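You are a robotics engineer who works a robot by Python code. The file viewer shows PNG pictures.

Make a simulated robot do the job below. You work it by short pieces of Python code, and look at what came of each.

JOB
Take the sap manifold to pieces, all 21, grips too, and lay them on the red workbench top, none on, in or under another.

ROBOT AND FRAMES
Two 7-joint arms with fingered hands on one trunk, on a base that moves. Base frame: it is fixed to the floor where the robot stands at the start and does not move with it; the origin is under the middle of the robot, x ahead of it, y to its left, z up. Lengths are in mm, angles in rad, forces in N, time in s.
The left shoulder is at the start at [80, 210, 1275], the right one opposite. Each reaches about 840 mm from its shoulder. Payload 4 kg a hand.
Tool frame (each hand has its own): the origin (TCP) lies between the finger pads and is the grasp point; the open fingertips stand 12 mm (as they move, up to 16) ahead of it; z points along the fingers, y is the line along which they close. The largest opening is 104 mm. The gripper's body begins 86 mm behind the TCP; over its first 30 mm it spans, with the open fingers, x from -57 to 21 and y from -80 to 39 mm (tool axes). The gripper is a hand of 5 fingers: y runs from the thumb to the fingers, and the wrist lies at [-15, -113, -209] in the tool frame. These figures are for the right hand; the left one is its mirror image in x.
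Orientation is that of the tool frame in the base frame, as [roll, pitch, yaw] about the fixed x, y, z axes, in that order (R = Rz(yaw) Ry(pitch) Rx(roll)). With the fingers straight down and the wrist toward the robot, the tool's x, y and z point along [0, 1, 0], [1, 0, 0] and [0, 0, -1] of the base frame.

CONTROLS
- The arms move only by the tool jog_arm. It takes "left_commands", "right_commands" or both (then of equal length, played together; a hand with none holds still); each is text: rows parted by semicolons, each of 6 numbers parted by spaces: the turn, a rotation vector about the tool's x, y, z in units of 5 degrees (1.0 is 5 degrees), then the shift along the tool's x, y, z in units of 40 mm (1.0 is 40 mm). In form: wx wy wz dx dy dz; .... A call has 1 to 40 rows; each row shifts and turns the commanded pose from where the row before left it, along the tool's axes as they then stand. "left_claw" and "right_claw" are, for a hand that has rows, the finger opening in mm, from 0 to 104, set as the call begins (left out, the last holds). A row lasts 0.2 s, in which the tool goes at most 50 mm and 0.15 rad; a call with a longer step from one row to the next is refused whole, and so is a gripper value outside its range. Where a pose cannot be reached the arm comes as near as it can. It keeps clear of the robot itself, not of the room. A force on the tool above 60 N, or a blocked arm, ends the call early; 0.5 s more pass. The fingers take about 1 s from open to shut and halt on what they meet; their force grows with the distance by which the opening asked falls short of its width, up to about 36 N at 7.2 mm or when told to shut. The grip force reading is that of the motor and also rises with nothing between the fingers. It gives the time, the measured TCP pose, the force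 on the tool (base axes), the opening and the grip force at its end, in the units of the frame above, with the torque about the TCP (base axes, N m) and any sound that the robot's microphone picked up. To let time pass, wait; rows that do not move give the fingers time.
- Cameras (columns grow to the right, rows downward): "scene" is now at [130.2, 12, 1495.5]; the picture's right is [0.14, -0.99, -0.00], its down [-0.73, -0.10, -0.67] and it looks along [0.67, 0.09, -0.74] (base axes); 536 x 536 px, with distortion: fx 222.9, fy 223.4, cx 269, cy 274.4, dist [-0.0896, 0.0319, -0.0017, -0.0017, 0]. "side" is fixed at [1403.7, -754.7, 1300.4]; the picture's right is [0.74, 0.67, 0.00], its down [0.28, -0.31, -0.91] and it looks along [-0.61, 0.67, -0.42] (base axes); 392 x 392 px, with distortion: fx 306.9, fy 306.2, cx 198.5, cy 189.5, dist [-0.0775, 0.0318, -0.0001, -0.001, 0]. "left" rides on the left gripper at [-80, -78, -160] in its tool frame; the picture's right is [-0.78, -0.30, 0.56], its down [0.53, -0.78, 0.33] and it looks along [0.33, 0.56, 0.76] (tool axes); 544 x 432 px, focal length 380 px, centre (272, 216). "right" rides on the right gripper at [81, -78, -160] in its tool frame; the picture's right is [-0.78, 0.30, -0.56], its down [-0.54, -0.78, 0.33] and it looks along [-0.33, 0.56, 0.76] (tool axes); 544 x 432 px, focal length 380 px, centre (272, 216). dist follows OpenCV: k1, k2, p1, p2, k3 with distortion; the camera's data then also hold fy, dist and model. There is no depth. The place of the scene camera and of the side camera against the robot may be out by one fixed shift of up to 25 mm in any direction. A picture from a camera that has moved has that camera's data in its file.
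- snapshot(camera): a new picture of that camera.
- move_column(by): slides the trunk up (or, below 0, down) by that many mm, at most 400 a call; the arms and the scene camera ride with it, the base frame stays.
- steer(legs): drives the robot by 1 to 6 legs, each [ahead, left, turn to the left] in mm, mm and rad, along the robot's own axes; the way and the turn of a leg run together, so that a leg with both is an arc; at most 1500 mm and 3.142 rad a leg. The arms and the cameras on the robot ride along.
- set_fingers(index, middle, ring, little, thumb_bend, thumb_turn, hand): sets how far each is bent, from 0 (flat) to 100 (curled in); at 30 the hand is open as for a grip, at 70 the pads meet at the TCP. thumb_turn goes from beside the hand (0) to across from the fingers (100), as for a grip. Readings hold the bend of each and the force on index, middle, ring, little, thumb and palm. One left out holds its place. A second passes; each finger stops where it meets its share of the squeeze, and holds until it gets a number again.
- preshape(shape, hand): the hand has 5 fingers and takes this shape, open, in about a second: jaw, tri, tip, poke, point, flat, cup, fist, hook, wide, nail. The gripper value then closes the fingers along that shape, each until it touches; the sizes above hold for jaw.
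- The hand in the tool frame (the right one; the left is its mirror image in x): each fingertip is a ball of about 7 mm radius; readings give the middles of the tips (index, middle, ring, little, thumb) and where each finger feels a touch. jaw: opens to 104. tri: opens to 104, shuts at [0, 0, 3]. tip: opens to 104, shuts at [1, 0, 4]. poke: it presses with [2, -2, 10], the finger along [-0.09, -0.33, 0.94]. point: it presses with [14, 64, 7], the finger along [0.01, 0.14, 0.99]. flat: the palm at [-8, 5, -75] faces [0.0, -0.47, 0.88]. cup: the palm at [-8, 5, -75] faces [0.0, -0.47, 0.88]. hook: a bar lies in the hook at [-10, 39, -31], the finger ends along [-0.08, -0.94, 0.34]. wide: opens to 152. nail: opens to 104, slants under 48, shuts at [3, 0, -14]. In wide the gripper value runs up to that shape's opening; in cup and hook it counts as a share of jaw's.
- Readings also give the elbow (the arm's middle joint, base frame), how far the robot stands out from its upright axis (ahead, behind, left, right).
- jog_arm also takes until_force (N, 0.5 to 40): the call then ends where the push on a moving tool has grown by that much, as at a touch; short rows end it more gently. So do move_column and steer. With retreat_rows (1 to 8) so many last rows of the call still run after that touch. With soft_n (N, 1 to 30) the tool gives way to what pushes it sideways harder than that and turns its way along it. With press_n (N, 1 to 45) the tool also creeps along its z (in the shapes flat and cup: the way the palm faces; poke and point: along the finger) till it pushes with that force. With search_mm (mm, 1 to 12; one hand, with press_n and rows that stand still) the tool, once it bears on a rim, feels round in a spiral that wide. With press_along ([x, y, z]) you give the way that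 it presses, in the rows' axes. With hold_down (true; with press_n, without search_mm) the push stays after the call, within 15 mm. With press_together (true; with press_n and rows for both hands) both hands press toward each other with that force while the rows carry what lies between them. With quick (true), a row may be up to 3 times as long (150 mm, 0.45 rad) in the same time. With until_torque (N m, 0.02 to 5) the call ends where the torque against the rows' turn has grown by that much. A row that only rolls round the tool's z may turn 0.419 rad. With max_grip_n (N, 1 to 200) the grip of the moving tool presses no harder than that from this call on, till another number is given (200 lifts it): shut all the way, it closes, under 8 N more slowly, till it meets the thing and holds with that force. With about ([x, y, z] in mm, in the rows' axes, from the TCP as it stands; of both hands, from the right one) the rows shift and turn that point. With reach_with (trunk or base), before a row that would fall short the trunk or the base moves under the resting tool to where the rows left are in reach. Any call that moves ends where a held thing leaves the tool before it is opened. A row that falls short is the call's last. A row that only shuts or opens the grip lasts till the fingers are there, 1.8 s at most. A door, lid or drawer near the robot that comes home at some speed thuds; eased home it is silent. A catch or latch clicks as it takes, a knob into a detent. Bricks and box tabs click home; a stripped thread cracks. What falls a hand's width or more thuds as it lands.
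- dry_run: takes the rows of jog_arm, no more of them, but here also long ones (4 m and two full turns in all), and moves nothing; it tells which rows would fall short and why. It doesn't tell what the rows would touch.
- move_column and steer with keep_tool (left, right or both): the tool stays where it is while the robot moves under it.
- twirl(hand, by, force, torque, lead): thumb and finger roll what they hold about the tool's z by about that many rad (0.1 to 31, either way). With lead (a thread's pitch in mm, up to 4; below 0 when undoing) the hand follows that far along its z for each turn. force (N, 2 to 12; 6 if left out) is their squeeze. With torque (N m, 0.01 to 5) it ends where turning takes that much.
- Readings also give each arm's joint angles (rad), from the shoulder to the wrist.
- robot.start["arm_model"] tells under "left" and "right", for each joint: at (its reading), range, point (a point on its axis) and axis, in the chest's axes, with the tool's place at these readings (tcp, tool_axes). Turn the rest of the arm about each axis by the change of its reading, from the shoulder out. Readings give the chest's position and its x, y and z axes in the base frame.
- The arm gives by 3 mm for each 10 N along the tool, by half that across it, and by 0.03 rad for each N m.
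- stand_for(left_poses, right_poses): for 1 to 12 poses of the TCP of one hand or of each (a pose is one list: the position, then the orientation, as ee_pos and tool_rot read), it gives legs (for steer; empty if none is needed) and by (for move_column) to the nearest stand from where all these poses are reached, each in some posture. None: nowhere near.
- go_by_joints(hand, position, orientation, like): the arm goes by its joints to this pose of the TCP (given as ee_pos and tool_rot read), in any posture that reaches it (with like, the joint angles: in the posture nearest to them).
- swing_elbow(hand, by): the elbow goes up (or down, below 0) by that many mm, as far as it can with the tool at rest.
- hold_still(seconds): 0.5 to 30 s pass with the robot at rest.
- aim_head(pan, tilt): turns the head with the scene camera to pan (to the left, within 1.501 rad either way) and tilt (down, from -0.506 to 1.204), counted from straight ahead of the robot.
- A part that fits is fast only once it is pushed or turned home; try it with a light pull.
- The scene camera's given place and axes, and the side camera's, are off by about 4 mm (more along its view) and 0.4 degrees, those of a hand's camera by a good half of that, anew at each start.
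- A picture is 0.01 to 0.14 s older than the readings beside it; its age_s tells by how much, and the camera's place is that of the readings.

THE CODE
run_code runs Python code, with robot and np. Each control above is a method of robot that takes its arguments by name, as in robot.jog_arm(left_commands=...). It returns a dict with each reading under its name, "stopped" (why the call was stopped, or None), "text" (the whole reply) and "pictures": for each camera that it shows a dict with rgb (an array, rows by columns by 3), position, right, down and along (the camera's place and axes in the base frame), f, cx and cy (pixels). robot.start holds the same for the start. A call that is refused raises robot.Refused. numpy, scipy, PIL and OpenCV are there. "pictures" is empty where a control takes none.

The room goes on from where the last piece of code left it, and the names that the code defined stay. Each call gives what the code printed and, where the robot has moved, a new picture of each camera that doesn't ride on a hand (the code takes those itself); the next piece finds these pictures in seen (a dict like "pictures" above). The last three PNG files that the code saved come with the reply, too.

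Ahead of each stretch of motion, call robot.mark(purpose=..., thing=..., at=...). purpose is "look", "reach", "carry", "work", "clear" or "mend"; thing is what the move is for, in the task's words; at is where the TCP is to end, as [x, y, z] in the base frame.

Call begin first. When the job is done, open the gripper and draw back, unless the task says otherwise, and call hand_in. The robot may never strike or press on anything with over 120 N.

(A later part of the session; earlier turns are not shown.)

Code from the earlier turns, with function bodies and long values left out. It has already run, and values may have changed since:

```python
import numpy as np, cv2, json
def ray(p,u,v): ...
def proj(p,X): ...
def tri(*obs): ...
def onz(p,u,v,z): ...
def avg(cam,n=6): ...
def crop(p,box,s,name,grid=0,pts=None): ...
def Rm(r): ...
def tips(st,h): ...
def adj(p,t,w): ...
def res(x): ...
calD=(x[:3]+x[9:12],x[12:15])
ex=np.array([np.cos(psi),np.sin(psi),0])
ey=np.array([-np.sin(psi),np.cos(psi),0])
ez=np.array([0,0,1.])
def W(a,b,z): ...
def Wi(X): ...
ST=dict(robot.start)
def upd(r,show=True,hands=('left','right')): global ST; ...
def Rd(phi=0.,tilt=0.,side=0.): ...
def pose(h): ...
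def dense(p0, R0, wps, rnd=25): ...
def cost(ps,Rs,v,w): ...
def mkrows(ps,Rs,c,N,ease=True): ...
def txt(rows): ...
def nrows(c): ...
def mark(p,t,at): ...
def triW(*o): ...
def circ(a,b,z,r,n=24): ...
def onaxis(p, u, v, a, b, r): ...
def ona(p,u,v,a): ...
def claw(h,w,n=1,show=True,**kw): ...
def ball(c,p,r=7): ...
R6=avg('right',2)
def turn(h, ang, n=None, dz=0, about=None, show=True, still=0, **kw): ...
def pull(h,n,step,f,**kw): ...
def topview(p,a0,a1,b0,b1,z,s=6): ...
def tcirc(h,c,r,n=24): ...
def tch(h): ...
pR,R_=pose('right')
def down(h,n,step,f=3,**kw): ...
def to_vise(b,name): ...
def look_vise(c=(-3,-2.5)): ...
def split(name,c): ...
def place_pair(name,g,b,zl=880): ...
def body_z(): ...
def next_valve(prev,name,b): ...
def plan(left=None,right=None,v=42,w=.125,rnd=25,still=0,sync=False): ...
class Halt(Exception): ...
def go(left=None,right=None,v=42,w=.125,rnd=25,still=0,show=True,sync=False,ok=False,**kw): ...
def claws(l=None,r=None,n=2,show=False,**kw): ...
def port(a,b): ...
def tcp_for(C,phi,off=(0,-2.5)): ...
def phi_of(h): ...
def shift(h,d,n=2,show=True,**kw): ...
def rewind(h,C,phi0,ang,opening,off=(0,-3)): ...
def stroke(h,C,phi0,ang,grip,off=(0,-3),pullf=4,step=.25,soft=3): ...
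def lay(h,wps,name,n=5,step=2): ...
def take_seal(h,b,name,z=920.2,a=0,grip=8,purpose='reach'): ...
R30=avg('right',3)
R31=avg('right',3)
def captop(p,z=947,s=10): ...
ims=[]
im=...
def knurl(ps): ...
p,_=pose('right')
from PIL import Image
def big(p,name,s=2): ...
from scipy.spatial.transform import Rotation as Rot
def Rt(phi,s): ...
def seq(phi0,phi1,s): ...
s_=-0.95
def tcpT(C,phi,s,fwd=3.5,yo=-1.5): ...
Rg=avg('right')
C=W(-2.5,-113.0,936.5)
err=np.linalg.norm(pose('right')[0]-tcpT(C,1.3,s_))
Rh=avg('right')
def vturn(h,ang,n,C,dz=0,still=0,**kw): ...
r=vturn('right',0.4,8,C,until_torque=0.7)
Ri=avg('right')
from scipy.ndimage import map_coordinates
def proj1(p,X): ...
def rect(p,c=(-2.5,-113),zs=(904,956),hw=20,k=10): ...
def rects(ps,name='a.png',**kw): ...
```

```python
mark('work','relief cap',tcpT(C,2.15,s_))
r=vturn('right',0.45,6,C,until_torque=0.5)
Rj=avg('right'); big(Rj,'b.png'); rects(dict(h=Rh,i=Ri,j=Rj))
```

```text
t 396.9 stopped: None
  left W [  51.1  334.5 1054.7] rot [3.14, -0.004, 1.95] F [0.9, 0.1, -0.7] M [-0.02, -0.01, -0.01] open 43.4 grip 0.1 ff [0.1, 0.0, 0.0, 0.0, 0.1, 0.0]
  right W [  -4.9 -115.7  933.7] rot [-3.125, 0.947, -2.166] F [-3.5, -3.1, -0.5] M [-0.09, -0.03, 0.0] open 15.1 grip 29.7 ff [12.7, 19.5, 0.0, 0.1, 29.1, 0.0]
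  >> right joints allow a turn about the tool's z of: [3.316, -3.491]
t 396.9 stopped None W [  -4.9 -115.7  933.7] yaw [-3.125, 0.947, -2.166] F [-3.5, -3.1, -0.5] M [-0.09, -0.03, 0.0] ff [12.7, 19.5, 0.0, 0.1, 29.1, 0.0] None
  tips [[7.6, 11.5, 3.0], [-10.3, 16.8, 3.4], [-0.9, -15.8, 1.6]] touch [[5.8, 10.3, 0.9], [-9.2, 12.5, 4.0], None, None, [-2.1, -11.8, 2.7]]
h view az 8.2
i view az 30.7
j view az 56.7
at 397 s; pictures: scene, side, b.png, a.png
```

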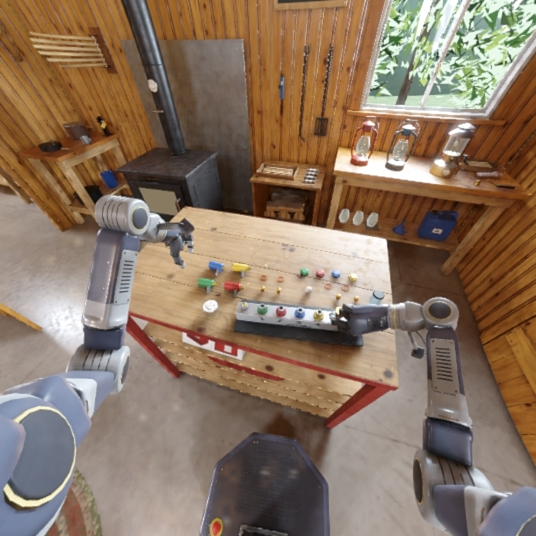

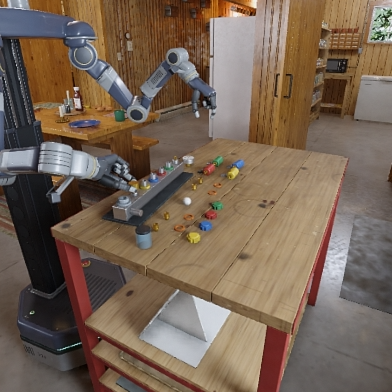

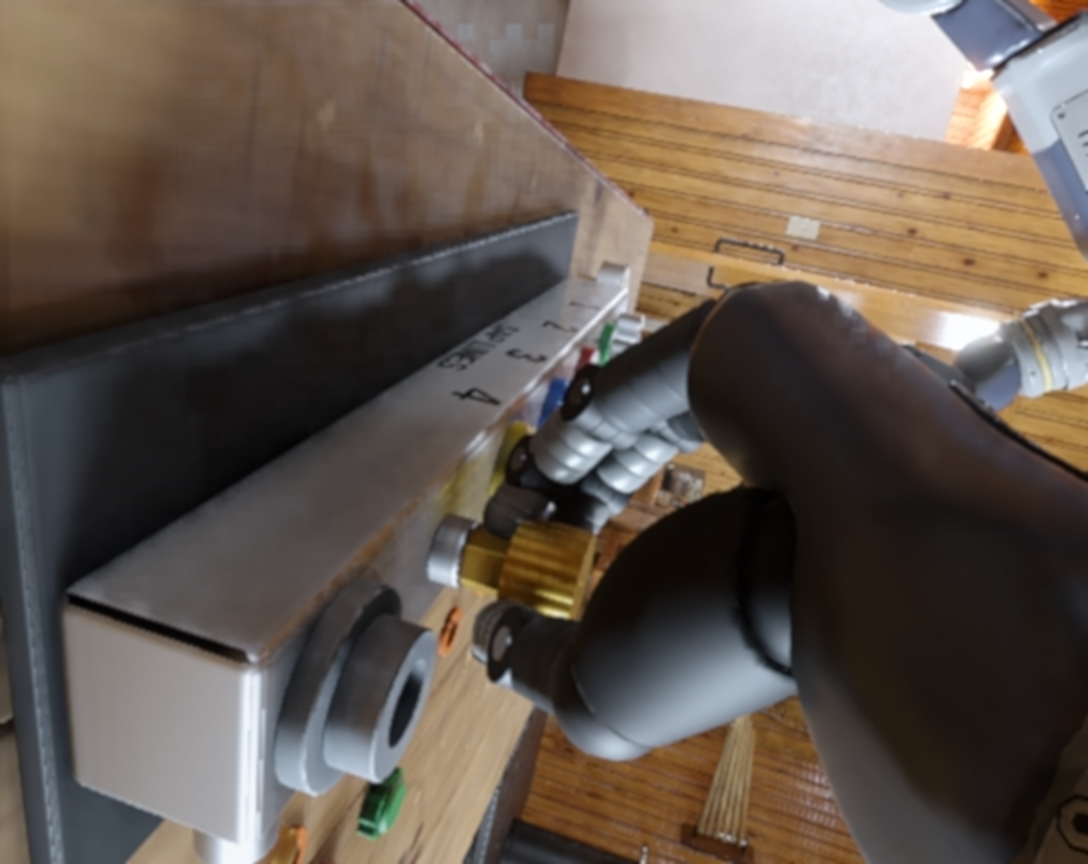

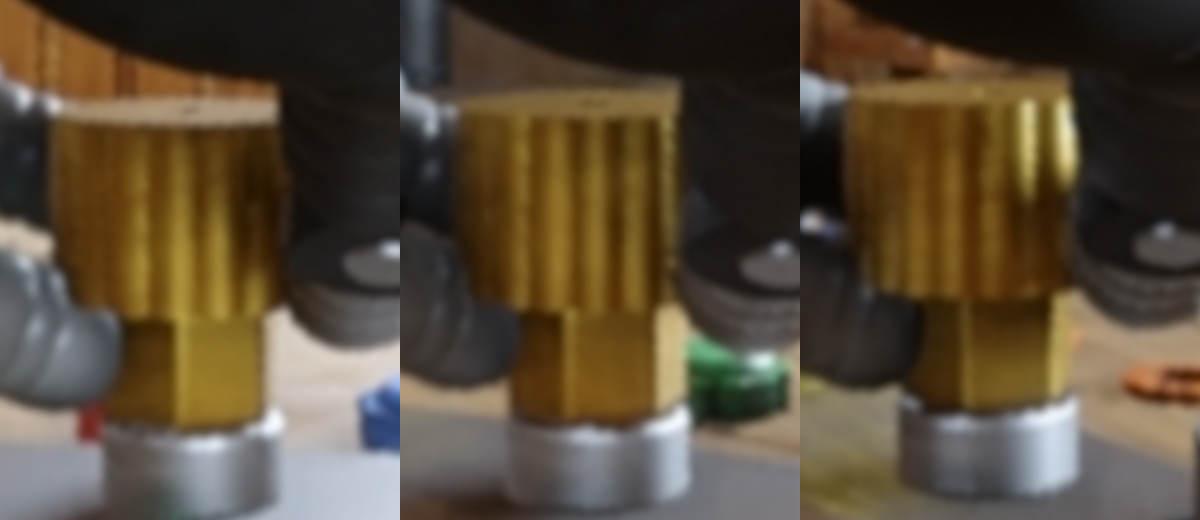

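```python
import dis,io
for f in (rewind,stroke,turn,tcp_for):
    out=[]
    for i in dis.get_instructions(f):
        if i.opname.startswith(('LOAD_','STORE_')) : out.append(('='+str(i.argval)) if i.opname.startswith('STORE') else str(i.argval) if not hasattr(i.argval,'co_name') else '<c>')
        elif i.opname in('BINARY_OP','COMPARE_OP','KW_NAMES'): out.append(i.argrepr)
        elif i.opname.startswith(('CALL','UNARY','BINARY','RETURN')): out.append('['+i.opname[:9]+']')
    print(f.__name__,':',' '.join(out),'\n')
```

```text
rewind : claws () h 0 [BINARY_SU] opening n 1 [CALL_FUNC] phi_of h [CALL] phi0 - ang - np pi + 2 np pi * % np pi - =dphi ('ang', 'dphi') + =tot int np ceil tot 0.33 / [CALL] [CALL] 1 + =n np ones n [CALL] =wt 0.5 wt 0 =None wt -1 =None ('wt', 'wt') sum [CALL] /= =wt wt k =k np array 0 0 ('tot', 'k') * np radians 5 [CALL] / 0 0 0 [CALL] =rows =k robot jog_arm () h _commands + txt rows [CALL] off 0 [BINARY_SU] off 1 [BINARY_SU] 0 0.6 ('about', 'until_torque') [CALL_FUNC] =r LOG append r text [BINARY_SU] [CALL] upd r 1 h [CALL] r stopped [BINARY_SU] Halt r stopped [BINARY_SU] [CALL] [RETURN_CO] =k 

stroke : go () h tcp_for ('C', 'phi0') off [CALL] Rd phi0 [CALL] h _claw + 0 3 grip True ('still', 'max_grip_n', 'ok') [CALL_FUNC] =r tch h [CALL] pose h [CALL] 0 [BINARY_SU] 2 [BINARY_SU] =z0 soft dict soft ('soft_n',) [CALL_KW] =kw turn ('h', 'ang') int np ceil ('ang', 'step') / [CALL] [CALL] off 0 [BINARY_SU] off 1 [BINARY_SU] 0 pullf (0, 0, -1) ('n', 'about', 'press_n', 'press_along') kw [CALL_FUNC] =r LOG append r text [BINARY_SU] [CALL] tch h [CALL] pose h [CALL] 0 [BINARY_SU] 2 [BINARY_SU] z0 - =dz print   rose round dz 1 [CALL] [CALL] ('r', 'dz') [RETURN_VA] 

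turn : n max 1 int np ceil abs ang [CALL] 0.14 / [CALL] [CALL] [CALL] =n np array 0 0 ang [UNARY_NEG] n / np radians 5 [CALL] / 0 0 dz [UNARY_NEG] n / 40 / [CALL] n * np zeros 6 [CALL] still * + =rows about about a =a float a [CALL] =a kw about =None upd robot jog_arm () h _commands + txt rows [CALL] kw [CALL_FUNC] ('show', 'h') [CALL] [RETURN_VA] =a 

tcp_for : Rd phi [CALL] =('R', 'C') R np array off 0 [BINARY_SU] off 1 [BINARY_SU] 0 [CALL] @ - [RETURN_VA]
at 397 s; pictures: none, as the robot has not moved
```

```python
Cc=W(-2.5,-113.0,940)
mark('reach','relief cap',tcp_for(Cc,-0.8,(0,-3)))
claw('right',42,1)
go(right=[(Cc+2*ez,Rt(1.8,-0.45)),(tcp_for(Cc,1.0,(0,-3))+2*ez,Rd(1.0)),(tcp_for(Cc,0.1,(0,-3)),Rd(0.1)),(tcp_for(Cc,-0.8,(0,-3)),Rd(-0.8))],w=0.145,ok=True)
print(np.round(Wi(pose('right')[0]),1),phi_of('right'),'target',np.round(Wi(tcp_for(Cc,-0.8,(0,-3))),1))
if ST['stopped'] is None and np.linalg.norm(pose('right')[0]-tcp_for(Cc,-0.8,(0,-3)))<8:
    mark('work','relief cap',Cc)
    r,dz=stroke('right',Cc,-0.8,3.9,10)
Rk=avg('right'); big(Rk,'a.png')
D=adj(avg('side'),*calD); crop(D,(90,140,190,240),9,'b.png')
```

```text
t 398.8 stopped: None
  right W [  -4.6 -115.5  933.7] rot [-3.125, 0.947, -2.166] F [0.1, 0.1, -0.4] M [0.0, -0.02, -0.01] open 43.7 grip 0.1 ff [0.0, 0.1, 0.1, 0.0, 0.0, 0.0]
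  >> right joints allow a turn about the tool's z of: [2.443, -3.491]
t 404.3 stopped: None
  right W [   0.1 -114.8  943.9] rot [-3.138, -0.008, 1.146] F [0.5, 0.2, -0.8] M [-0.01, 0.0, 0.0] open 43.6 grip 0.1 ff [0.0, 0.1, 0.0, 0.0, 0.1, 0.0]
  >> right joints allow a turn about the tool's z of: [0.349, -4.363]
[   0.1 -114.8  943.9] -0.8057675857491032 target [  -0.4 -115.2  940. ]
t 405.5 stopped: None
  right W [   0.5 -114.7  938.2] rot [3.14, -0.001, 1.153] F [0.2, 0.4, 0.8] M [-0.01, 0.02, -0.03] open 26.1 grip 0.1 ff [0.0, 0.0, 0.0, 0.0, 0.1, 0.1]
  >> right joints allow a turn about the tool's z of: [0.349, -4.363]
  tips [[8.5, 14.9, 3.7], [-8.6, 16.3, 2.6], [-0.7, -25.4, 3.1]] touch None
t 409.2 stopped: None
  right W [  -6.  -112.2  942. ] rot [3.138, 0.001, -1.227] F [-2.8, 1.4, -4.7] M [-0.03, 0.01, -0.03] open 18.4 grip 10.2 ff [5.6, 4.7, 0.0, 0.1, 7.2, 0.1]
  >> right joints allow a turn about the tool's z of: [4.014, -0.524]
  tips [[9.3, 12.7, 3.8], [-8.4, 11.6, 4.2], [0.7, -21.7, 2.2]] touch [[8.4, 8.4, 4.6], [-6.3, 7.7, 3.3], None, None, [1.4, -15.2, 3.6]]
  rose 3.8
at 409 s; pictures: scene, side, a.png, b.png
```

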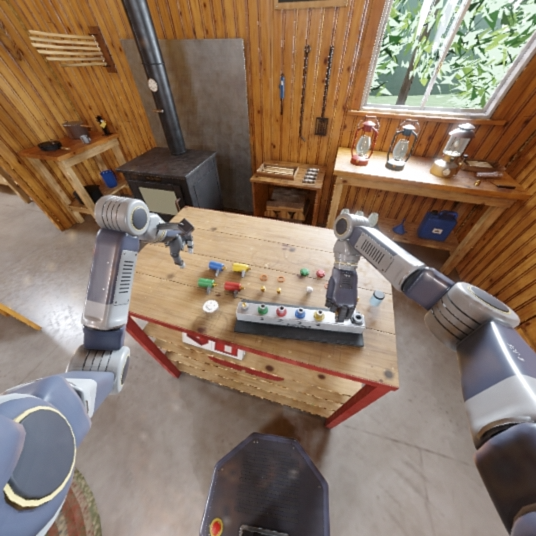

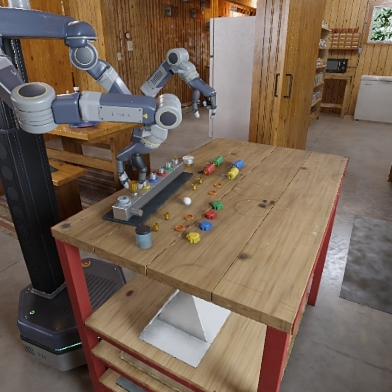

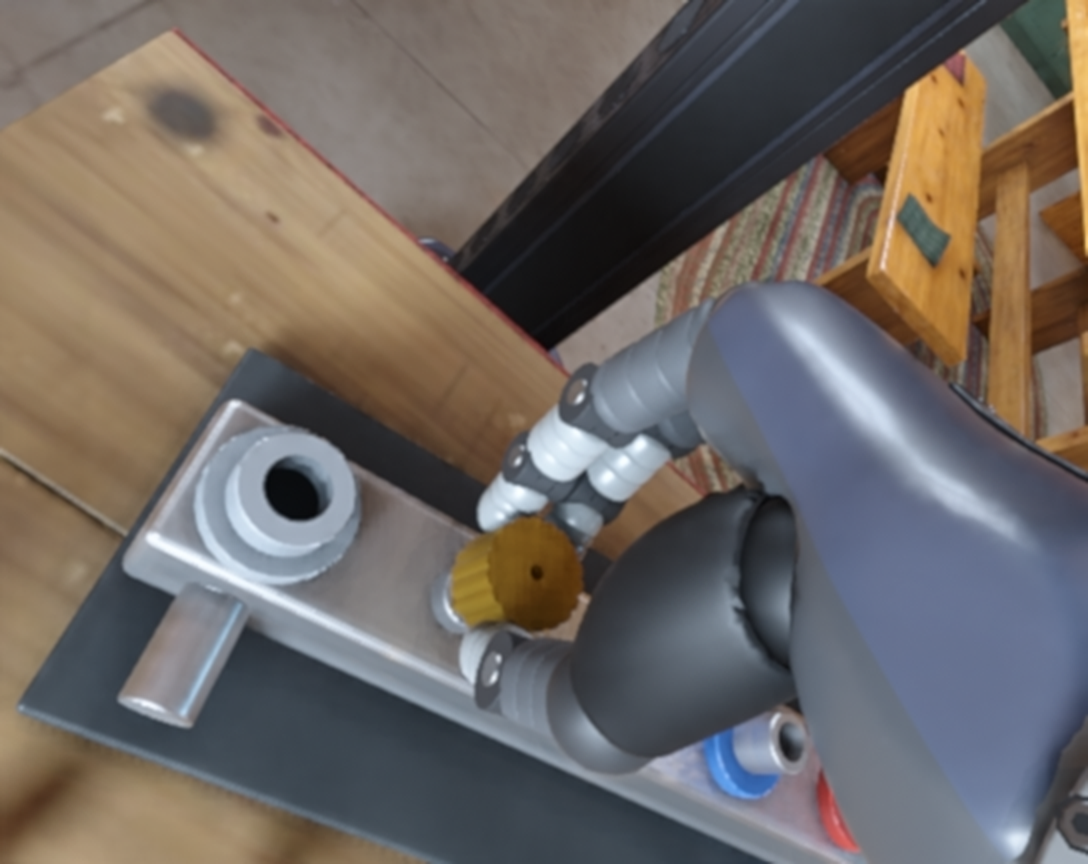

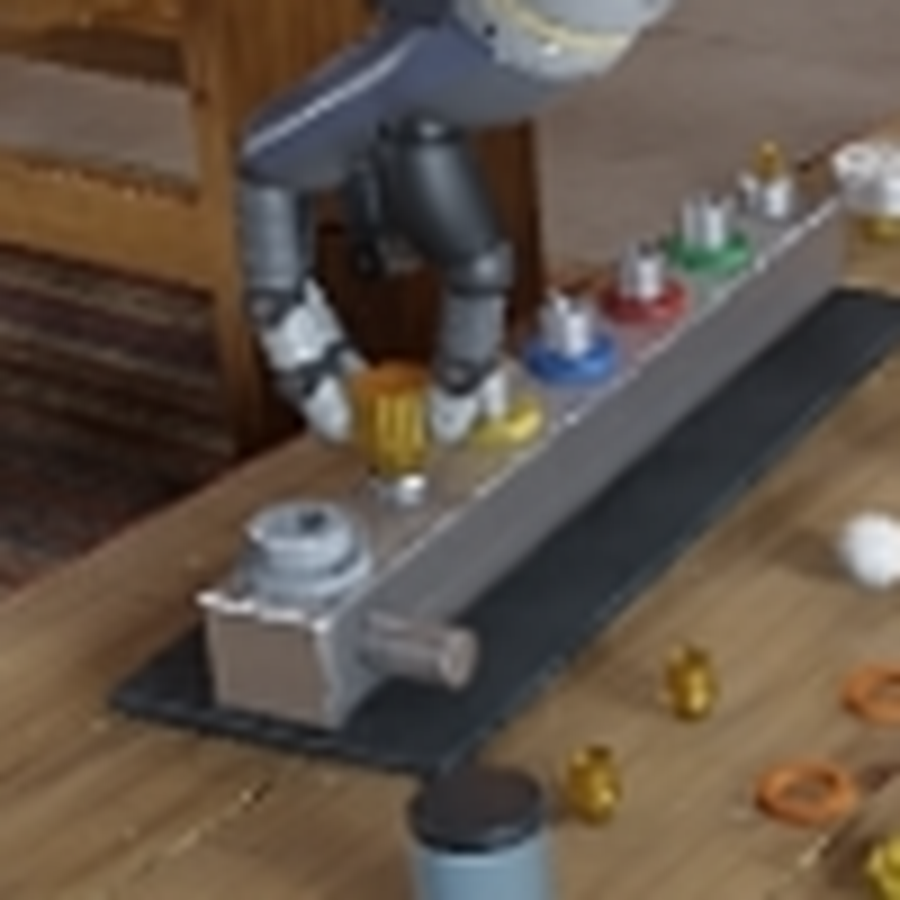

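```python
free=False
for k in range(4):
    Cc=W(-2.5,-113.0,941.5+1.2*k)
    mark('work','relief cap',Cc)
    rewind('right',Cc,-0.8,3.9,40)
    r,dz=stroke('right',Cc,-0.8,3.9,10)
    F=np.array(ST['right_contact_force'])
    print('stroke',k+2,'dz',round(dz,1),'F',F)
    if ST['stopped'] or dz>6.5 or F[2]>-2.0 or np.hypot(F[0],F[1])>8: free=True; break
Rk=avg('right'); big(Rk,'a.png')
D=adj(avg('side'),*calD); crop(D,(90,140,190,240),9,'b.png')
```

```text
t 414.1 stopped: None
  right W [  -0.9 -112.8  941.9] rot [3.139, -0.005, 1.151] F [-0.7, -0.8, 0.5] M [-0.01, -0.01, -0.01] open 39.9 grip 0.0 ff [0.0, 0.1, 0.0, 0.1, 0.1, 0.1]
  >> right joints allow a turn about the tool's z of: [0.175, -4.363]
t 415.3 stopped: None
  right W [   0.1 -116.5  942.6] rot [-3.14, 0.001, 1.15] F [1.1, -0.8, -0.1] M [0.0, -0.02, -0.01] open 21.7 grip 0.1 ff [0.4, 0.6, 0.0, 0.1, 0.1, 0.1]
  >> right joints allow a turn about the tool's z of: [0.175, -4.363]
  tips [[9.7, 12.3, 3.4], [-9.3, 12.5, 4.1], [-0.1, -26.4, 2.9]] touch [[7.7, 5.9, 4.1], [-5.0, 5.7, 4.3], None, None, None]
t 419.1 stopped: None
  right W [  -7.3 -110.9  945.3] rot [3.135, 0.002, -1.276] F [-4.3, 0.3, -3.4] M [0.05, 0.06, -0.03] open 14.2 grip 10.8 ff [6.6, 7.4, 0.0, 0.1, 7.6, 0.0]
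  >> right joints allow a turn about the tool's z of: [4.014, -0.524]
  tips [[9.7, 12.3, 3.4], [-8.9, 9.9, 5.2], [-1.0, -21.9, 3.0]] touch [[8.2, 8.1, 3.0], [-6.4, 5.9, 4.5], None, None, [0.3, -16.8, 2.3]]
  rose 2.7
stroke 2 dz 2.7 F [-4.3  0.3 -3.4]
t 424.5 stopped: None
  right W [  -0.7 -114.4  947.7] rot [-3.139, 0.005, 1.151] F [-0.6, 0.6, 0.1] M [-0.02, -0.03, -0.03] open 40.5 grip 0.0 ff [0.0, 0.1, 0.0, 0.1, 0.1, 0.0]
  >> right joints allow a turn about the tool's z of: [0.175, -4.363]
t 425.8 stopped: None
  right W [  -0.7 -115.6  942.2] rot [-3.141, 0.0, 1.149] F [0.8, -0.1, 0.4] M [-0.02, -0.05, 0.01] open 23.4 grip 0.1 ff [0.5, 0.3, 0.0, 0.1, 0.1, 0.0]
  >> right joints allow a turn about the tool's z of: [0.175, -4.363]
  tips [[9.2, 14.2, 4.3], [-8.6, 14.0, 4.0], [0.5, -24.4, 2.6]] touch [[7.2, 8.0, 4.8], [-5.0, 9.2, 3.8], None, None, None]
t 429.4 stopped: None
  right W [  -5.6 -113.3  945.3] rot [-3.14, 0.009, -1.233] F [-3.5, -3.1, -3.2] M [0.01, 0.03, -0.05] open 19.6 grip 9.7 ff [6.2, 5.9, 0.1, 0.0, 6.1, 0.0]
  >> right joints allow a turn about the tool's z of: [4.014, -0.524]
  tips [[9.2, 14.2, 4.3], [-9.2, 13.2, 4.5], [0.3, -21.4, 1.8]] touch [[5.8, 9.9, 4.7], [-5.1, 10.0, 4.9], None, None, [0.2, -15.3, 2.2]]
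  rose 3.1
stroke 3 dz 3.1 F [-3.5 -3.1 -3.2]
t 434.6 stopped: None
  right W [  -0.2 -114.6  946.7] rot [-3.141, -0.001, 1.149] F [-0.3, 1.0, 0.0] M [-0.01, 0.0, 0.04] open 40.8 grip 0.1 ff [0.0, 0.0, 0.0, 0.1, 0.0, 0.0]
  >> right joints allow a turn about the tool's z of: [0.175, -4.363]
t 435.8 stopped: None
  right W [   0.2 -116.3  943.7] rot [-3.141, 0.0, 1.15] F [0.8, 0.3, 0.8] M [0.03, -0.01, 0.03] open 18.1 grip 5.2 ff [0.7, 1.4, 0.0, 0.0, 0.5, 0.0]
  >> right joints allow a turn about the tool's z of: [0.175, -4.363]
  tips [[9.8, 13.6, 4.9], [-9.0, 12.9, 4.9], [0.1, -25.5, 3.5]] touch [[6.2, 7.8, 4.7], [-5.2, 8.8, 5.6], None, None, [-0.2, -16.9, 2.6]]
t 439.4 stopped: None
  right W [  -6.6 -111.9  945.9] rot [3.137, -0.001, -1.228] F [-2.4, 0.3, -4.4] M [0.0, -0.03, -0.06] open 15.5 grip 9.9 ff [6.8, 5.9, 0.1, 0.0, 8.4, 0.0]
  >> right joints allow a turn about the tool's z of: [4.014, -0.524]
  tips [[10.4, 11.8, 4.8], [-9.6, 12.6, 3.9], [-1.0, -21.0, 3.0]] touch [[6.8, 8.0, 4.9], [-6.2, 9.8, 3.5], None, None, [0.0, -16.5, 3.5]]
  rose 2.2
stroke 4 dz 2.2 F [-2.4  0.3 -4.4]
t 444.5 stopped: None
  right W [   0.1 -114.1  947.5] rot [3.142, -0.001, 1.147] F [-0.4, -0.2, -0.4] M [0.0, -0.01, 0.01] open 39.5 grip 0.0 ff [0.0, 0.0, 0.0, 0.0, 0.0, 0.0]
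  >> right joints allow a turn about the tool's z of: [0.175, -4.363]
t 445.7 stopped: None
  right W [  -0.9 -115.8  945.4] rot [3.139, 0.001, 1.148] F [1.1, -0.9, 0.4] M [-0.01, -0.01, 0.0] open 20.6 grip 7.2 ff [1.1, 1.6, 0.0, 0.0, 0.4, 0.1]
  >> right joints allow a turn about the tool's z of: [0.175, -4.363]
  tips [[8.9, 14.5, 4.3], [-8.3, 13.1, 5.3], [0.1, -25.3, 2.5]] touch [[5.9, 9.3, 4.5], [-4.6, 7.4, 4.6], None, None, [-1.3, -16.9, 2.7]]
t 449.4 stopped: None
  right W [  -7.  -113.5  950.3] rot [3.14, 0.003, -1.232] F [-0.9, 1.6, -1.3] M [0.02, 0.0, 0.01] open 18.1 grip 9.8 ff [5.1, 5.8, 0.0, 0.1, 9.4, 0.0]
  >> right joints allow a turn about the tool's z of: [4.014, -0.524]
  tips [[9.2, 13.0, 4.5], [-9.7, 12.5, 4.1], [-0.9, -21.4, 2.4]] touch [[5.3, 9.8, 4.2], [-4.9, 9.4, 5.6], None, None, [-0.9, -16.0, 3.0]]
  rose 4.9
stroke 5 dz 4.9 F [-0.9  1.6 -1.3]
at 449 s; pictures: scene, side, a.png, b.png
```

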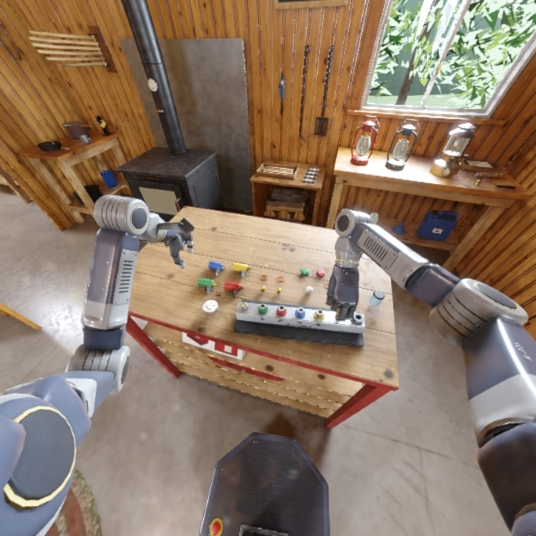

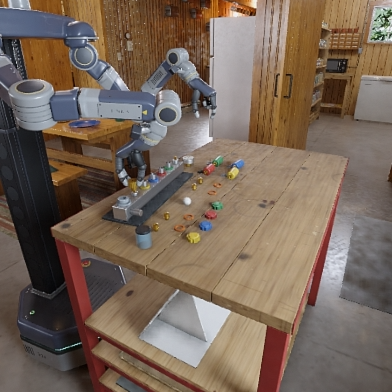

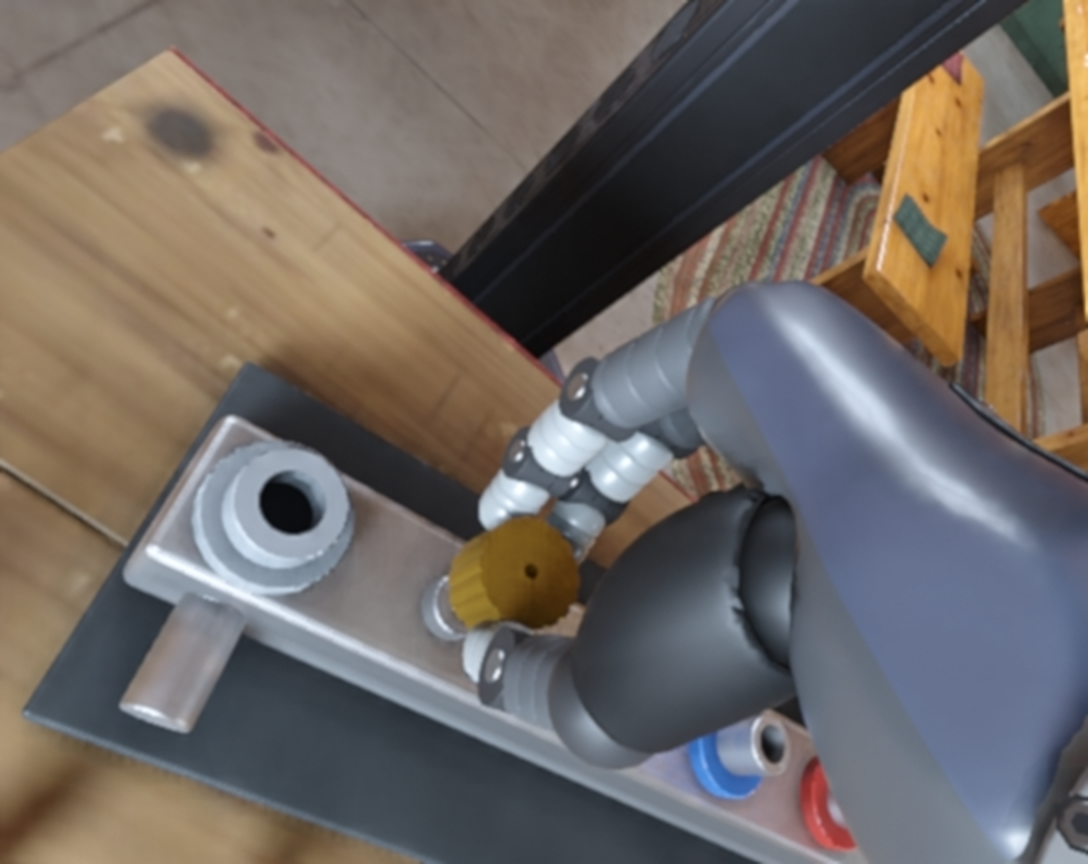

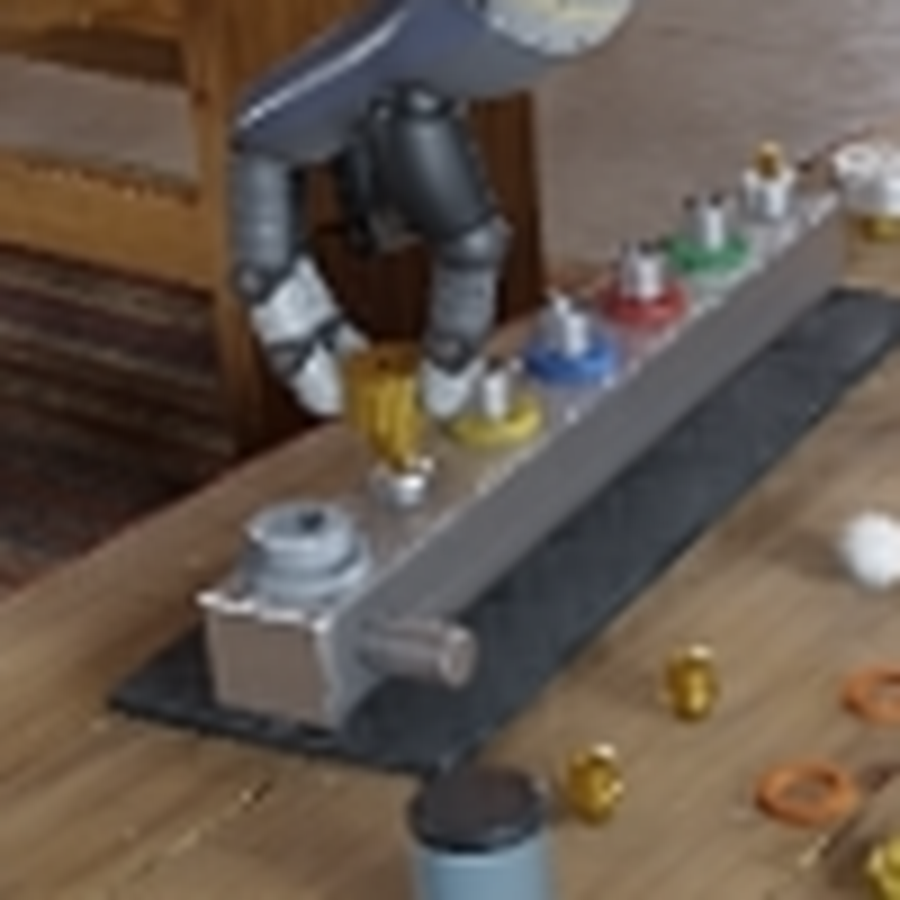

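```python
mark('carry','relief cap',pose('right')[0]+25*ez)
r=pull('right',6,4.5,5); tch('right')
Rl=avg('right'); big(Rl,'a.png')
D=adj(avg('side'),*calD); crop(D,(90,140,190,240),9,'b.png')
```

```text
t 451.0 stopped: None
  right W [  -7.9 -115.4  977.3] rot [3.14, 0.001, -1.235] F [0.7, 0.4, -0.4] M [-0.01, 0.02, -0.01] open 17.9 grip 6.9 ff [5.3, 4.4, 0.0, 0.0, 6.5, 0.1]
  >> right joints allow a turn about the tool's z of: [5.236, -0.524]
  tips [[8.6, 14.1, 3.3], [-9.7, 12.5, 4.1], [0.3, -22.4, 3.0]] touch [[4.9, 9.8, 4.0], [-4.5, 8.5, 3.9], None, None, [-0.6, -16.4, 3.0]]
  tips [[8.6, 14.1, 3.3], [-9.7, 12.5, 4.1], [0.3, -22.4, 3.0]] touch [[4.9, 9.8, 4.0], [-4.5, 8.5, 3.9], None, None, [-0.6, -16.4, 3.0]]
at 451 s; pictures: scene, side, a.png, b.png
```

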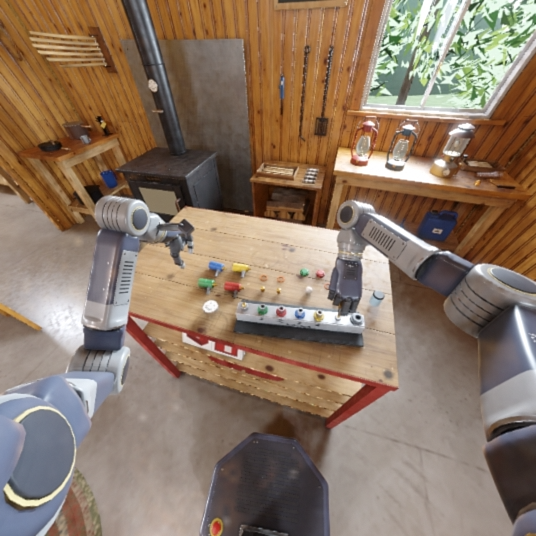

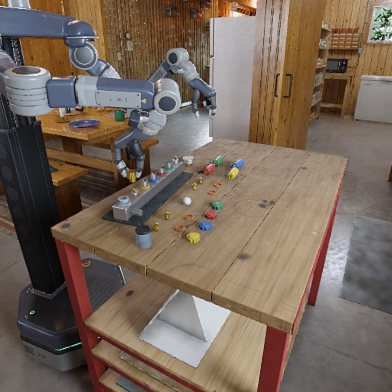

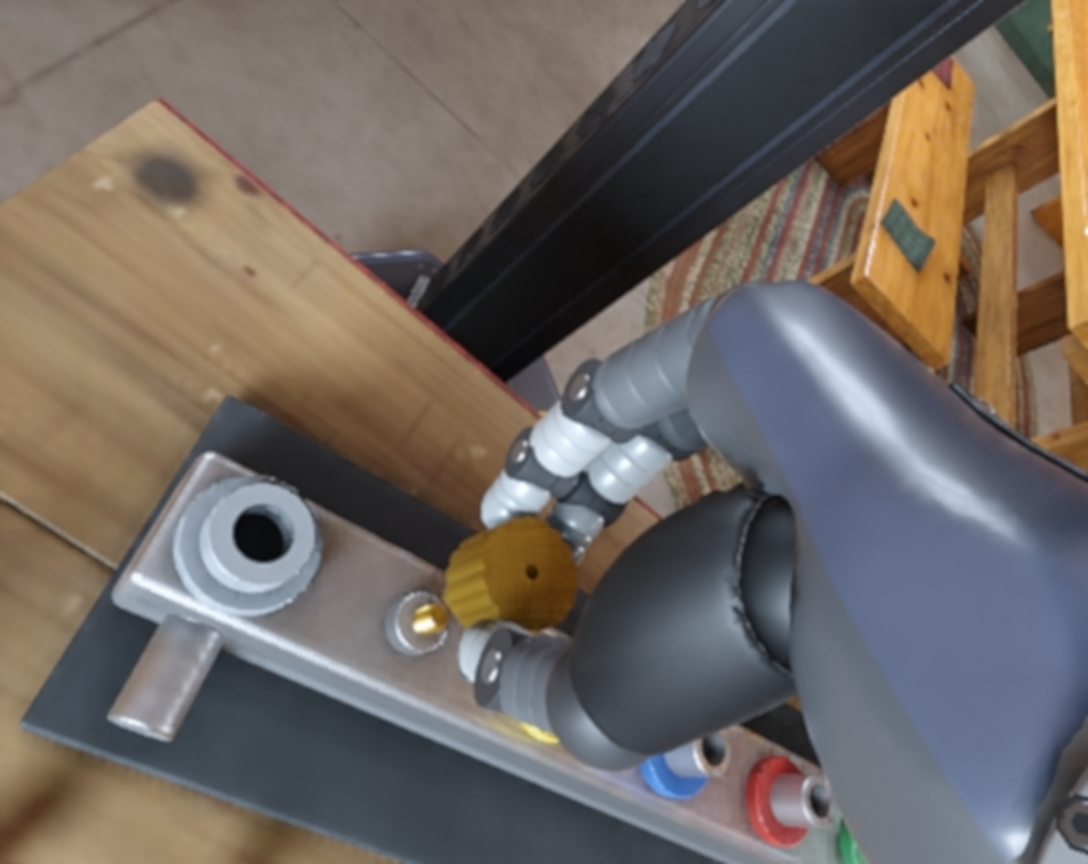

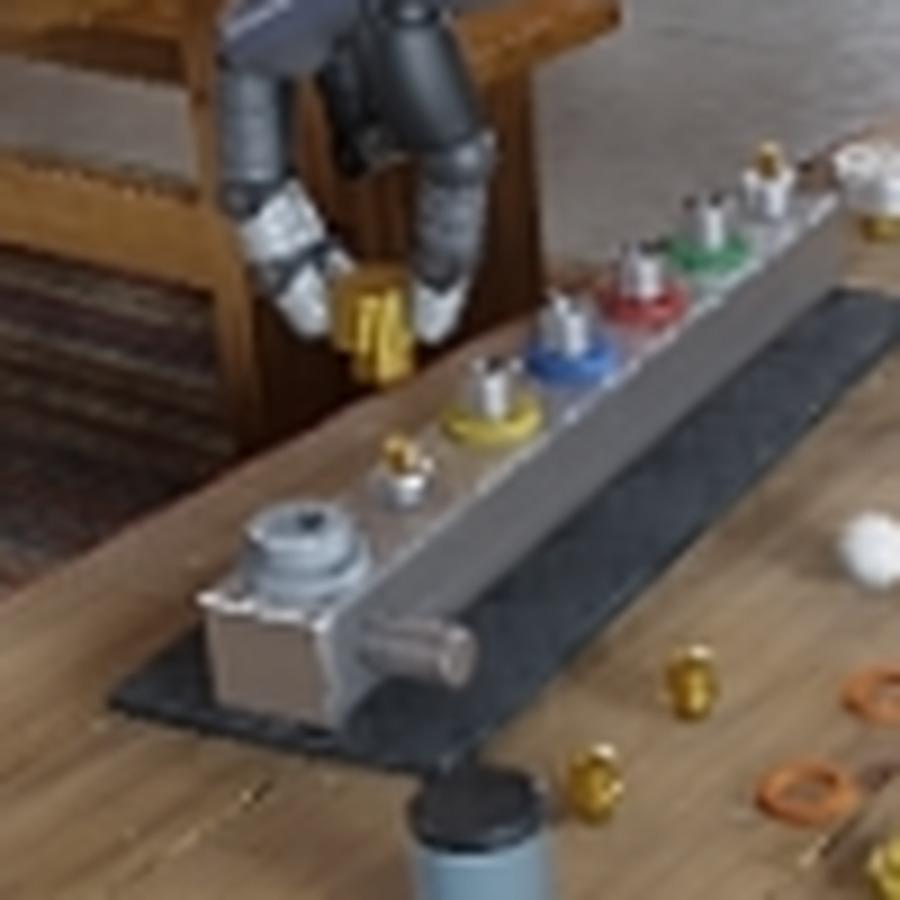

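```python
P=W(114,20,894)
wps=[(W(40,-62,985),Rd(2.0)),(W(85,-10,975),Rd(0.9)),(tcp_for(W(114,20,935),0.15,(0,-3)),Rd(0.15)),(tcp_for(P,0.15,(0,-3)),Rd(0.15))]
print(robot.dry_run(**plan(right=wps))['text'][:80])
r=lay('right',wps,'relief cap',7,2); tch('right')
Rm=avg('right'); big(Rm,'a.png')
D=adj(avg('side'),*calD); crop(D,(130,140,230,240),9,'b.png')
```

```text
every row is in reach
right fingertips at the last pose, as now bent (base frame
t 459.2 stopped: stopped in row 7 (right hand): the force on the tool changed by as much as was asked; the commanded pose now lies on the row's line, as far along as the tool got
  right W [117.7  21.8 885.6] rot [3.14, 0.0, 2.108] F [0.4, 0.2, -0.1] M [0.03, 0.02, 0.0] open 17.4 grip 10.1 ff [7.0, 6.0, 0.0, 0.0, 9.9, 0.0]
  >> right joints allow a turn about the tool's z of: [1.396, -0.524]
  >> stopped in row 7 (right hand): the force on the tool changed by as much as was asked; the commanded pose now lies on the row's line, as far along as the tool got
  tips [[8.2, 14.2, 4.5], [-9.7, 12.5, 4.1], [-0.8, -20.9, 2.9]] touch [[5.7, 10.1, 4.8], [-4.6, 9.4, 4.3], None, None, [-0.8, -16.4, 3.0]]
  tips [[8.2, 14.2, 4.5], [-9.7, 12.5, 4.1], [-0.8, -20.9, 2.9]] touch [[5.7, 10.1, 4.8], [-4.6, 9.4, 4.3], None, None, [-0.8, -16.4, 3.0]]
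at 459 s; pictures: scene, side, a.png, b.png
```

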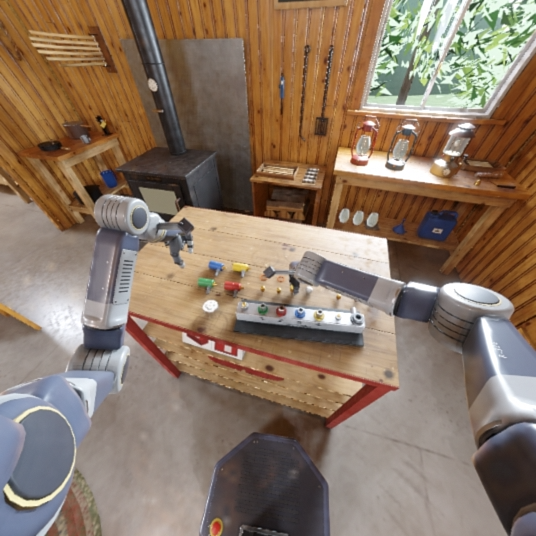

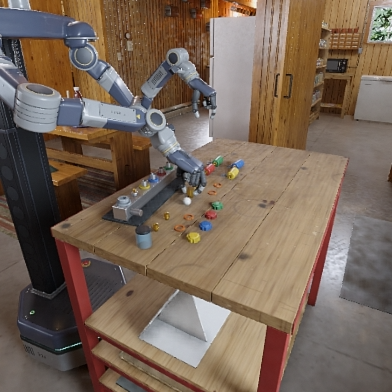

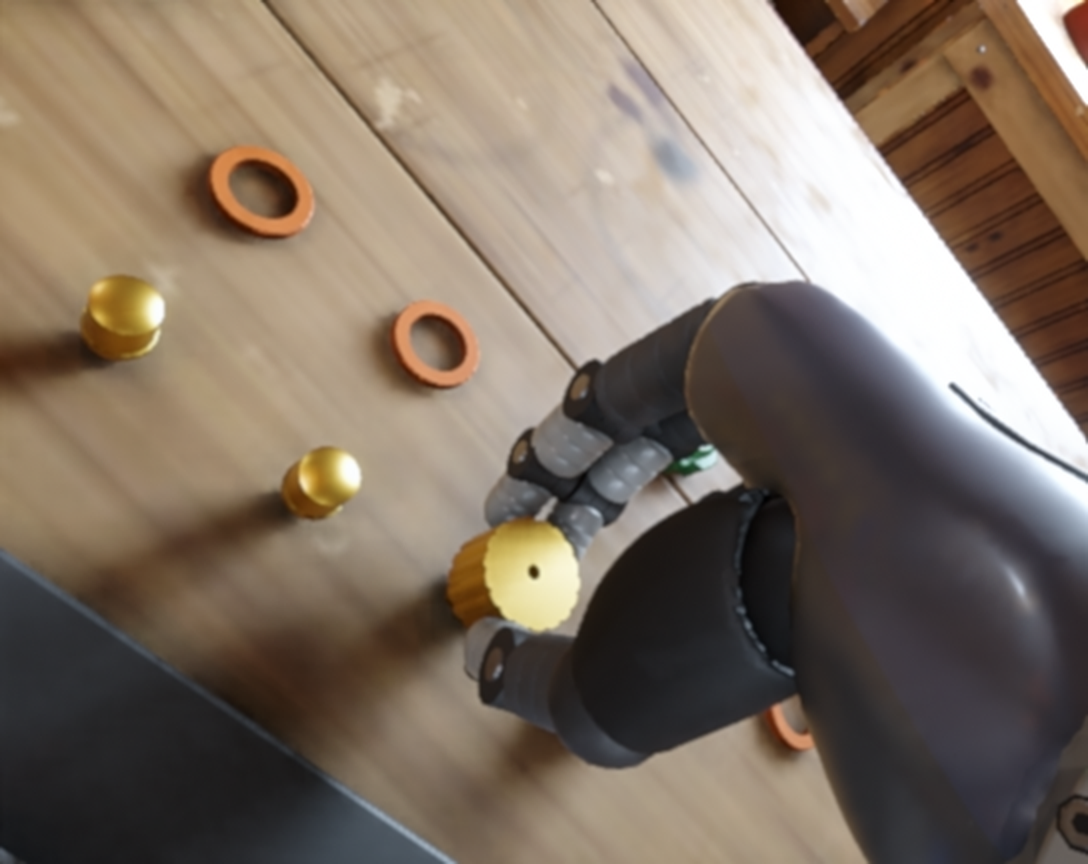

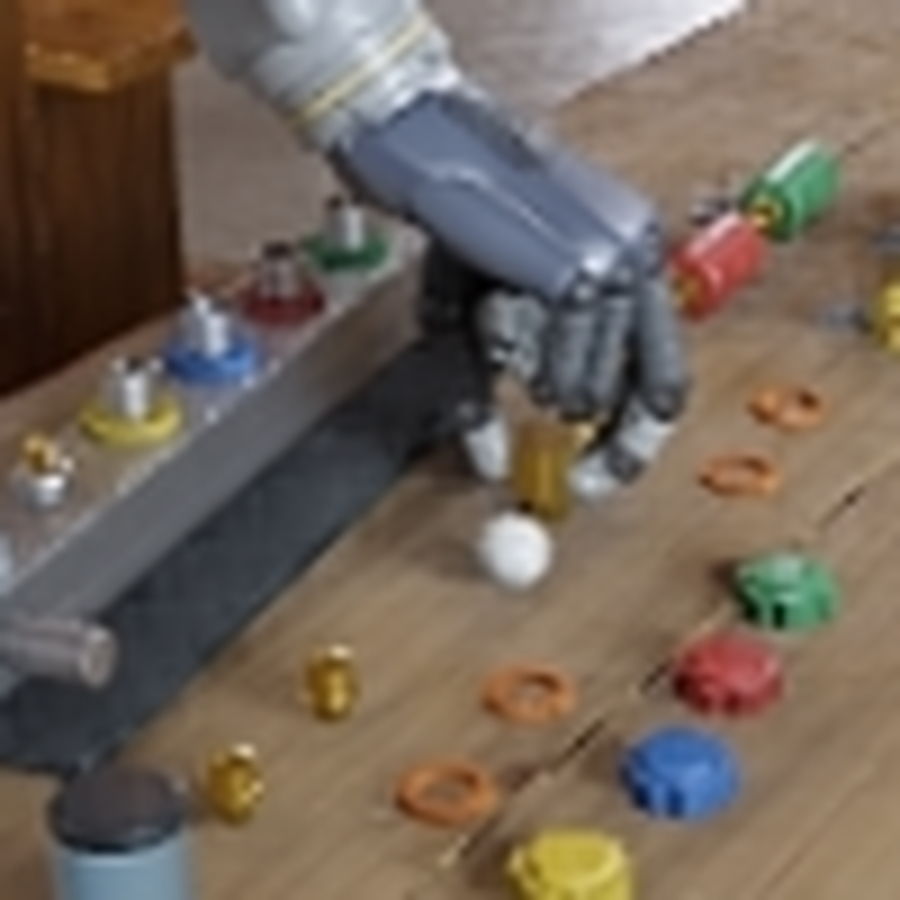

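```python
p,R_=pose('right')
mark('clear','relief cap',p+95*ez)
claw('right',42,1)
go(right=[(p+95*ez,R_)],v=35,ok=True)
Rn=avg('right'); big(Rn,'a.png')
def zoom(p,box,s):
    im=Image.fromarray(np.uint8(np.clip(p['rgb'],0,255))).crop(box); return im.resize((im.width*s,im.height*s),Image.LANCZOS)
ims=[zoom(R30,(160,245,280,365),5),zoom(R6,(215,352,365,432),4)]
Dn=adj(avg('side',10),*calD); ims.append(zoom(Dn,(125,215,165,255),12))
im=Image.new('RGB',(1200,800)); im.paste(ims[0],(0,0)); im.paste(ims[1],(600,0)); im.paste(ims[2],(600,320)); im.save('b.png')
big(R31,'c.png')
```

```text
Traceback (most recent call last):
  File "code105", line 1, in <module>
    p,R_=pose('right')
         ~~~~^^^^^^^^^
  File "code10", line 7, in pose
    def pose(h): return np.array(ST[h+'_ee_pos'],float),Rm(ST[h+'_tool_rot'])
                                                        ~~^^^^^^^^^^^^^^^^^^^
TypeError: 'dict' object is not callable
at 459 s; pictures: none, as the robot has not moved
```

```python
Pm=Rm
def Rm(rpy): return Rot.from_euler('xyz',np.array(rpy,float)).as_matrix()
p,R_=pose('right'); print(np.round(Wi(p),1),phi_of('right'),np.round(R_-Rd(0.15),2))
mark('clear','relief cap',p+95*ez)
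claw('right',42,1)
go(right=[(p+95*ez,R_)],v=35,ok=True)
Pn=avg('right'); big(Pn,'a.png')
def zoom(p,box,s):
    im=Image.fromarray(np.uint8(np.clip(p['rgb'],0,255))).crop(box); return im.resize((im.width*s,im.height*s),Image.LANCZOS)
ims=[zoom(R30,(160,245,280,365),5),zoom(R6,(215,352,365,432),4)]
Dn=adj(avg('side',10),*calD); ims.append(zoom(Dn,(125,215,165,255),12))
im=Image.new('RGB',(1200,800)); im.paste(ims[0],(0,0)); im.paste(ims[1],(600,0)); im.paste(ims[2],(600,320)); im.save('b.png')
big(R31,'c.png')
```

```text
[117.7  21.8 885.6] 0.15620367320510342 [[-0.01 -0.    0.  ]
 [-0.    0.01  0.  ]
 [-0.    0.    0.  ]]
t 460.7 stopped: None
  right W [117.8  21.6 884.6] rot [3.14, 0.0, 2.108] F [-0.3, 0.7, -0.8] M [-0.02, -0.03, 0.03] open 41.9 grip 0.0 ff [0.0, 0.0, 0.0, 0.1, 0.1, 0.1]
  >> right joints allow a turn about the tool's z of: [1.396, -0.524]
t 462.0 stopped: None
  right W [119.8  21.3 980.4] rot [-3.142, 0.002, 2.099] F [0.7, -0.2, 0.2] M [0.02, 0.0, 0.01] open 41.9 grip 0.0 ff [0.0, 0.1, 0.1, 0.0, 0.0, 0.0]
  >> right joints allow a turn about the tool's z of: [1.571, -1.571]
at 462 s; pictures: scene, side, a.png, b.png, c.png
```

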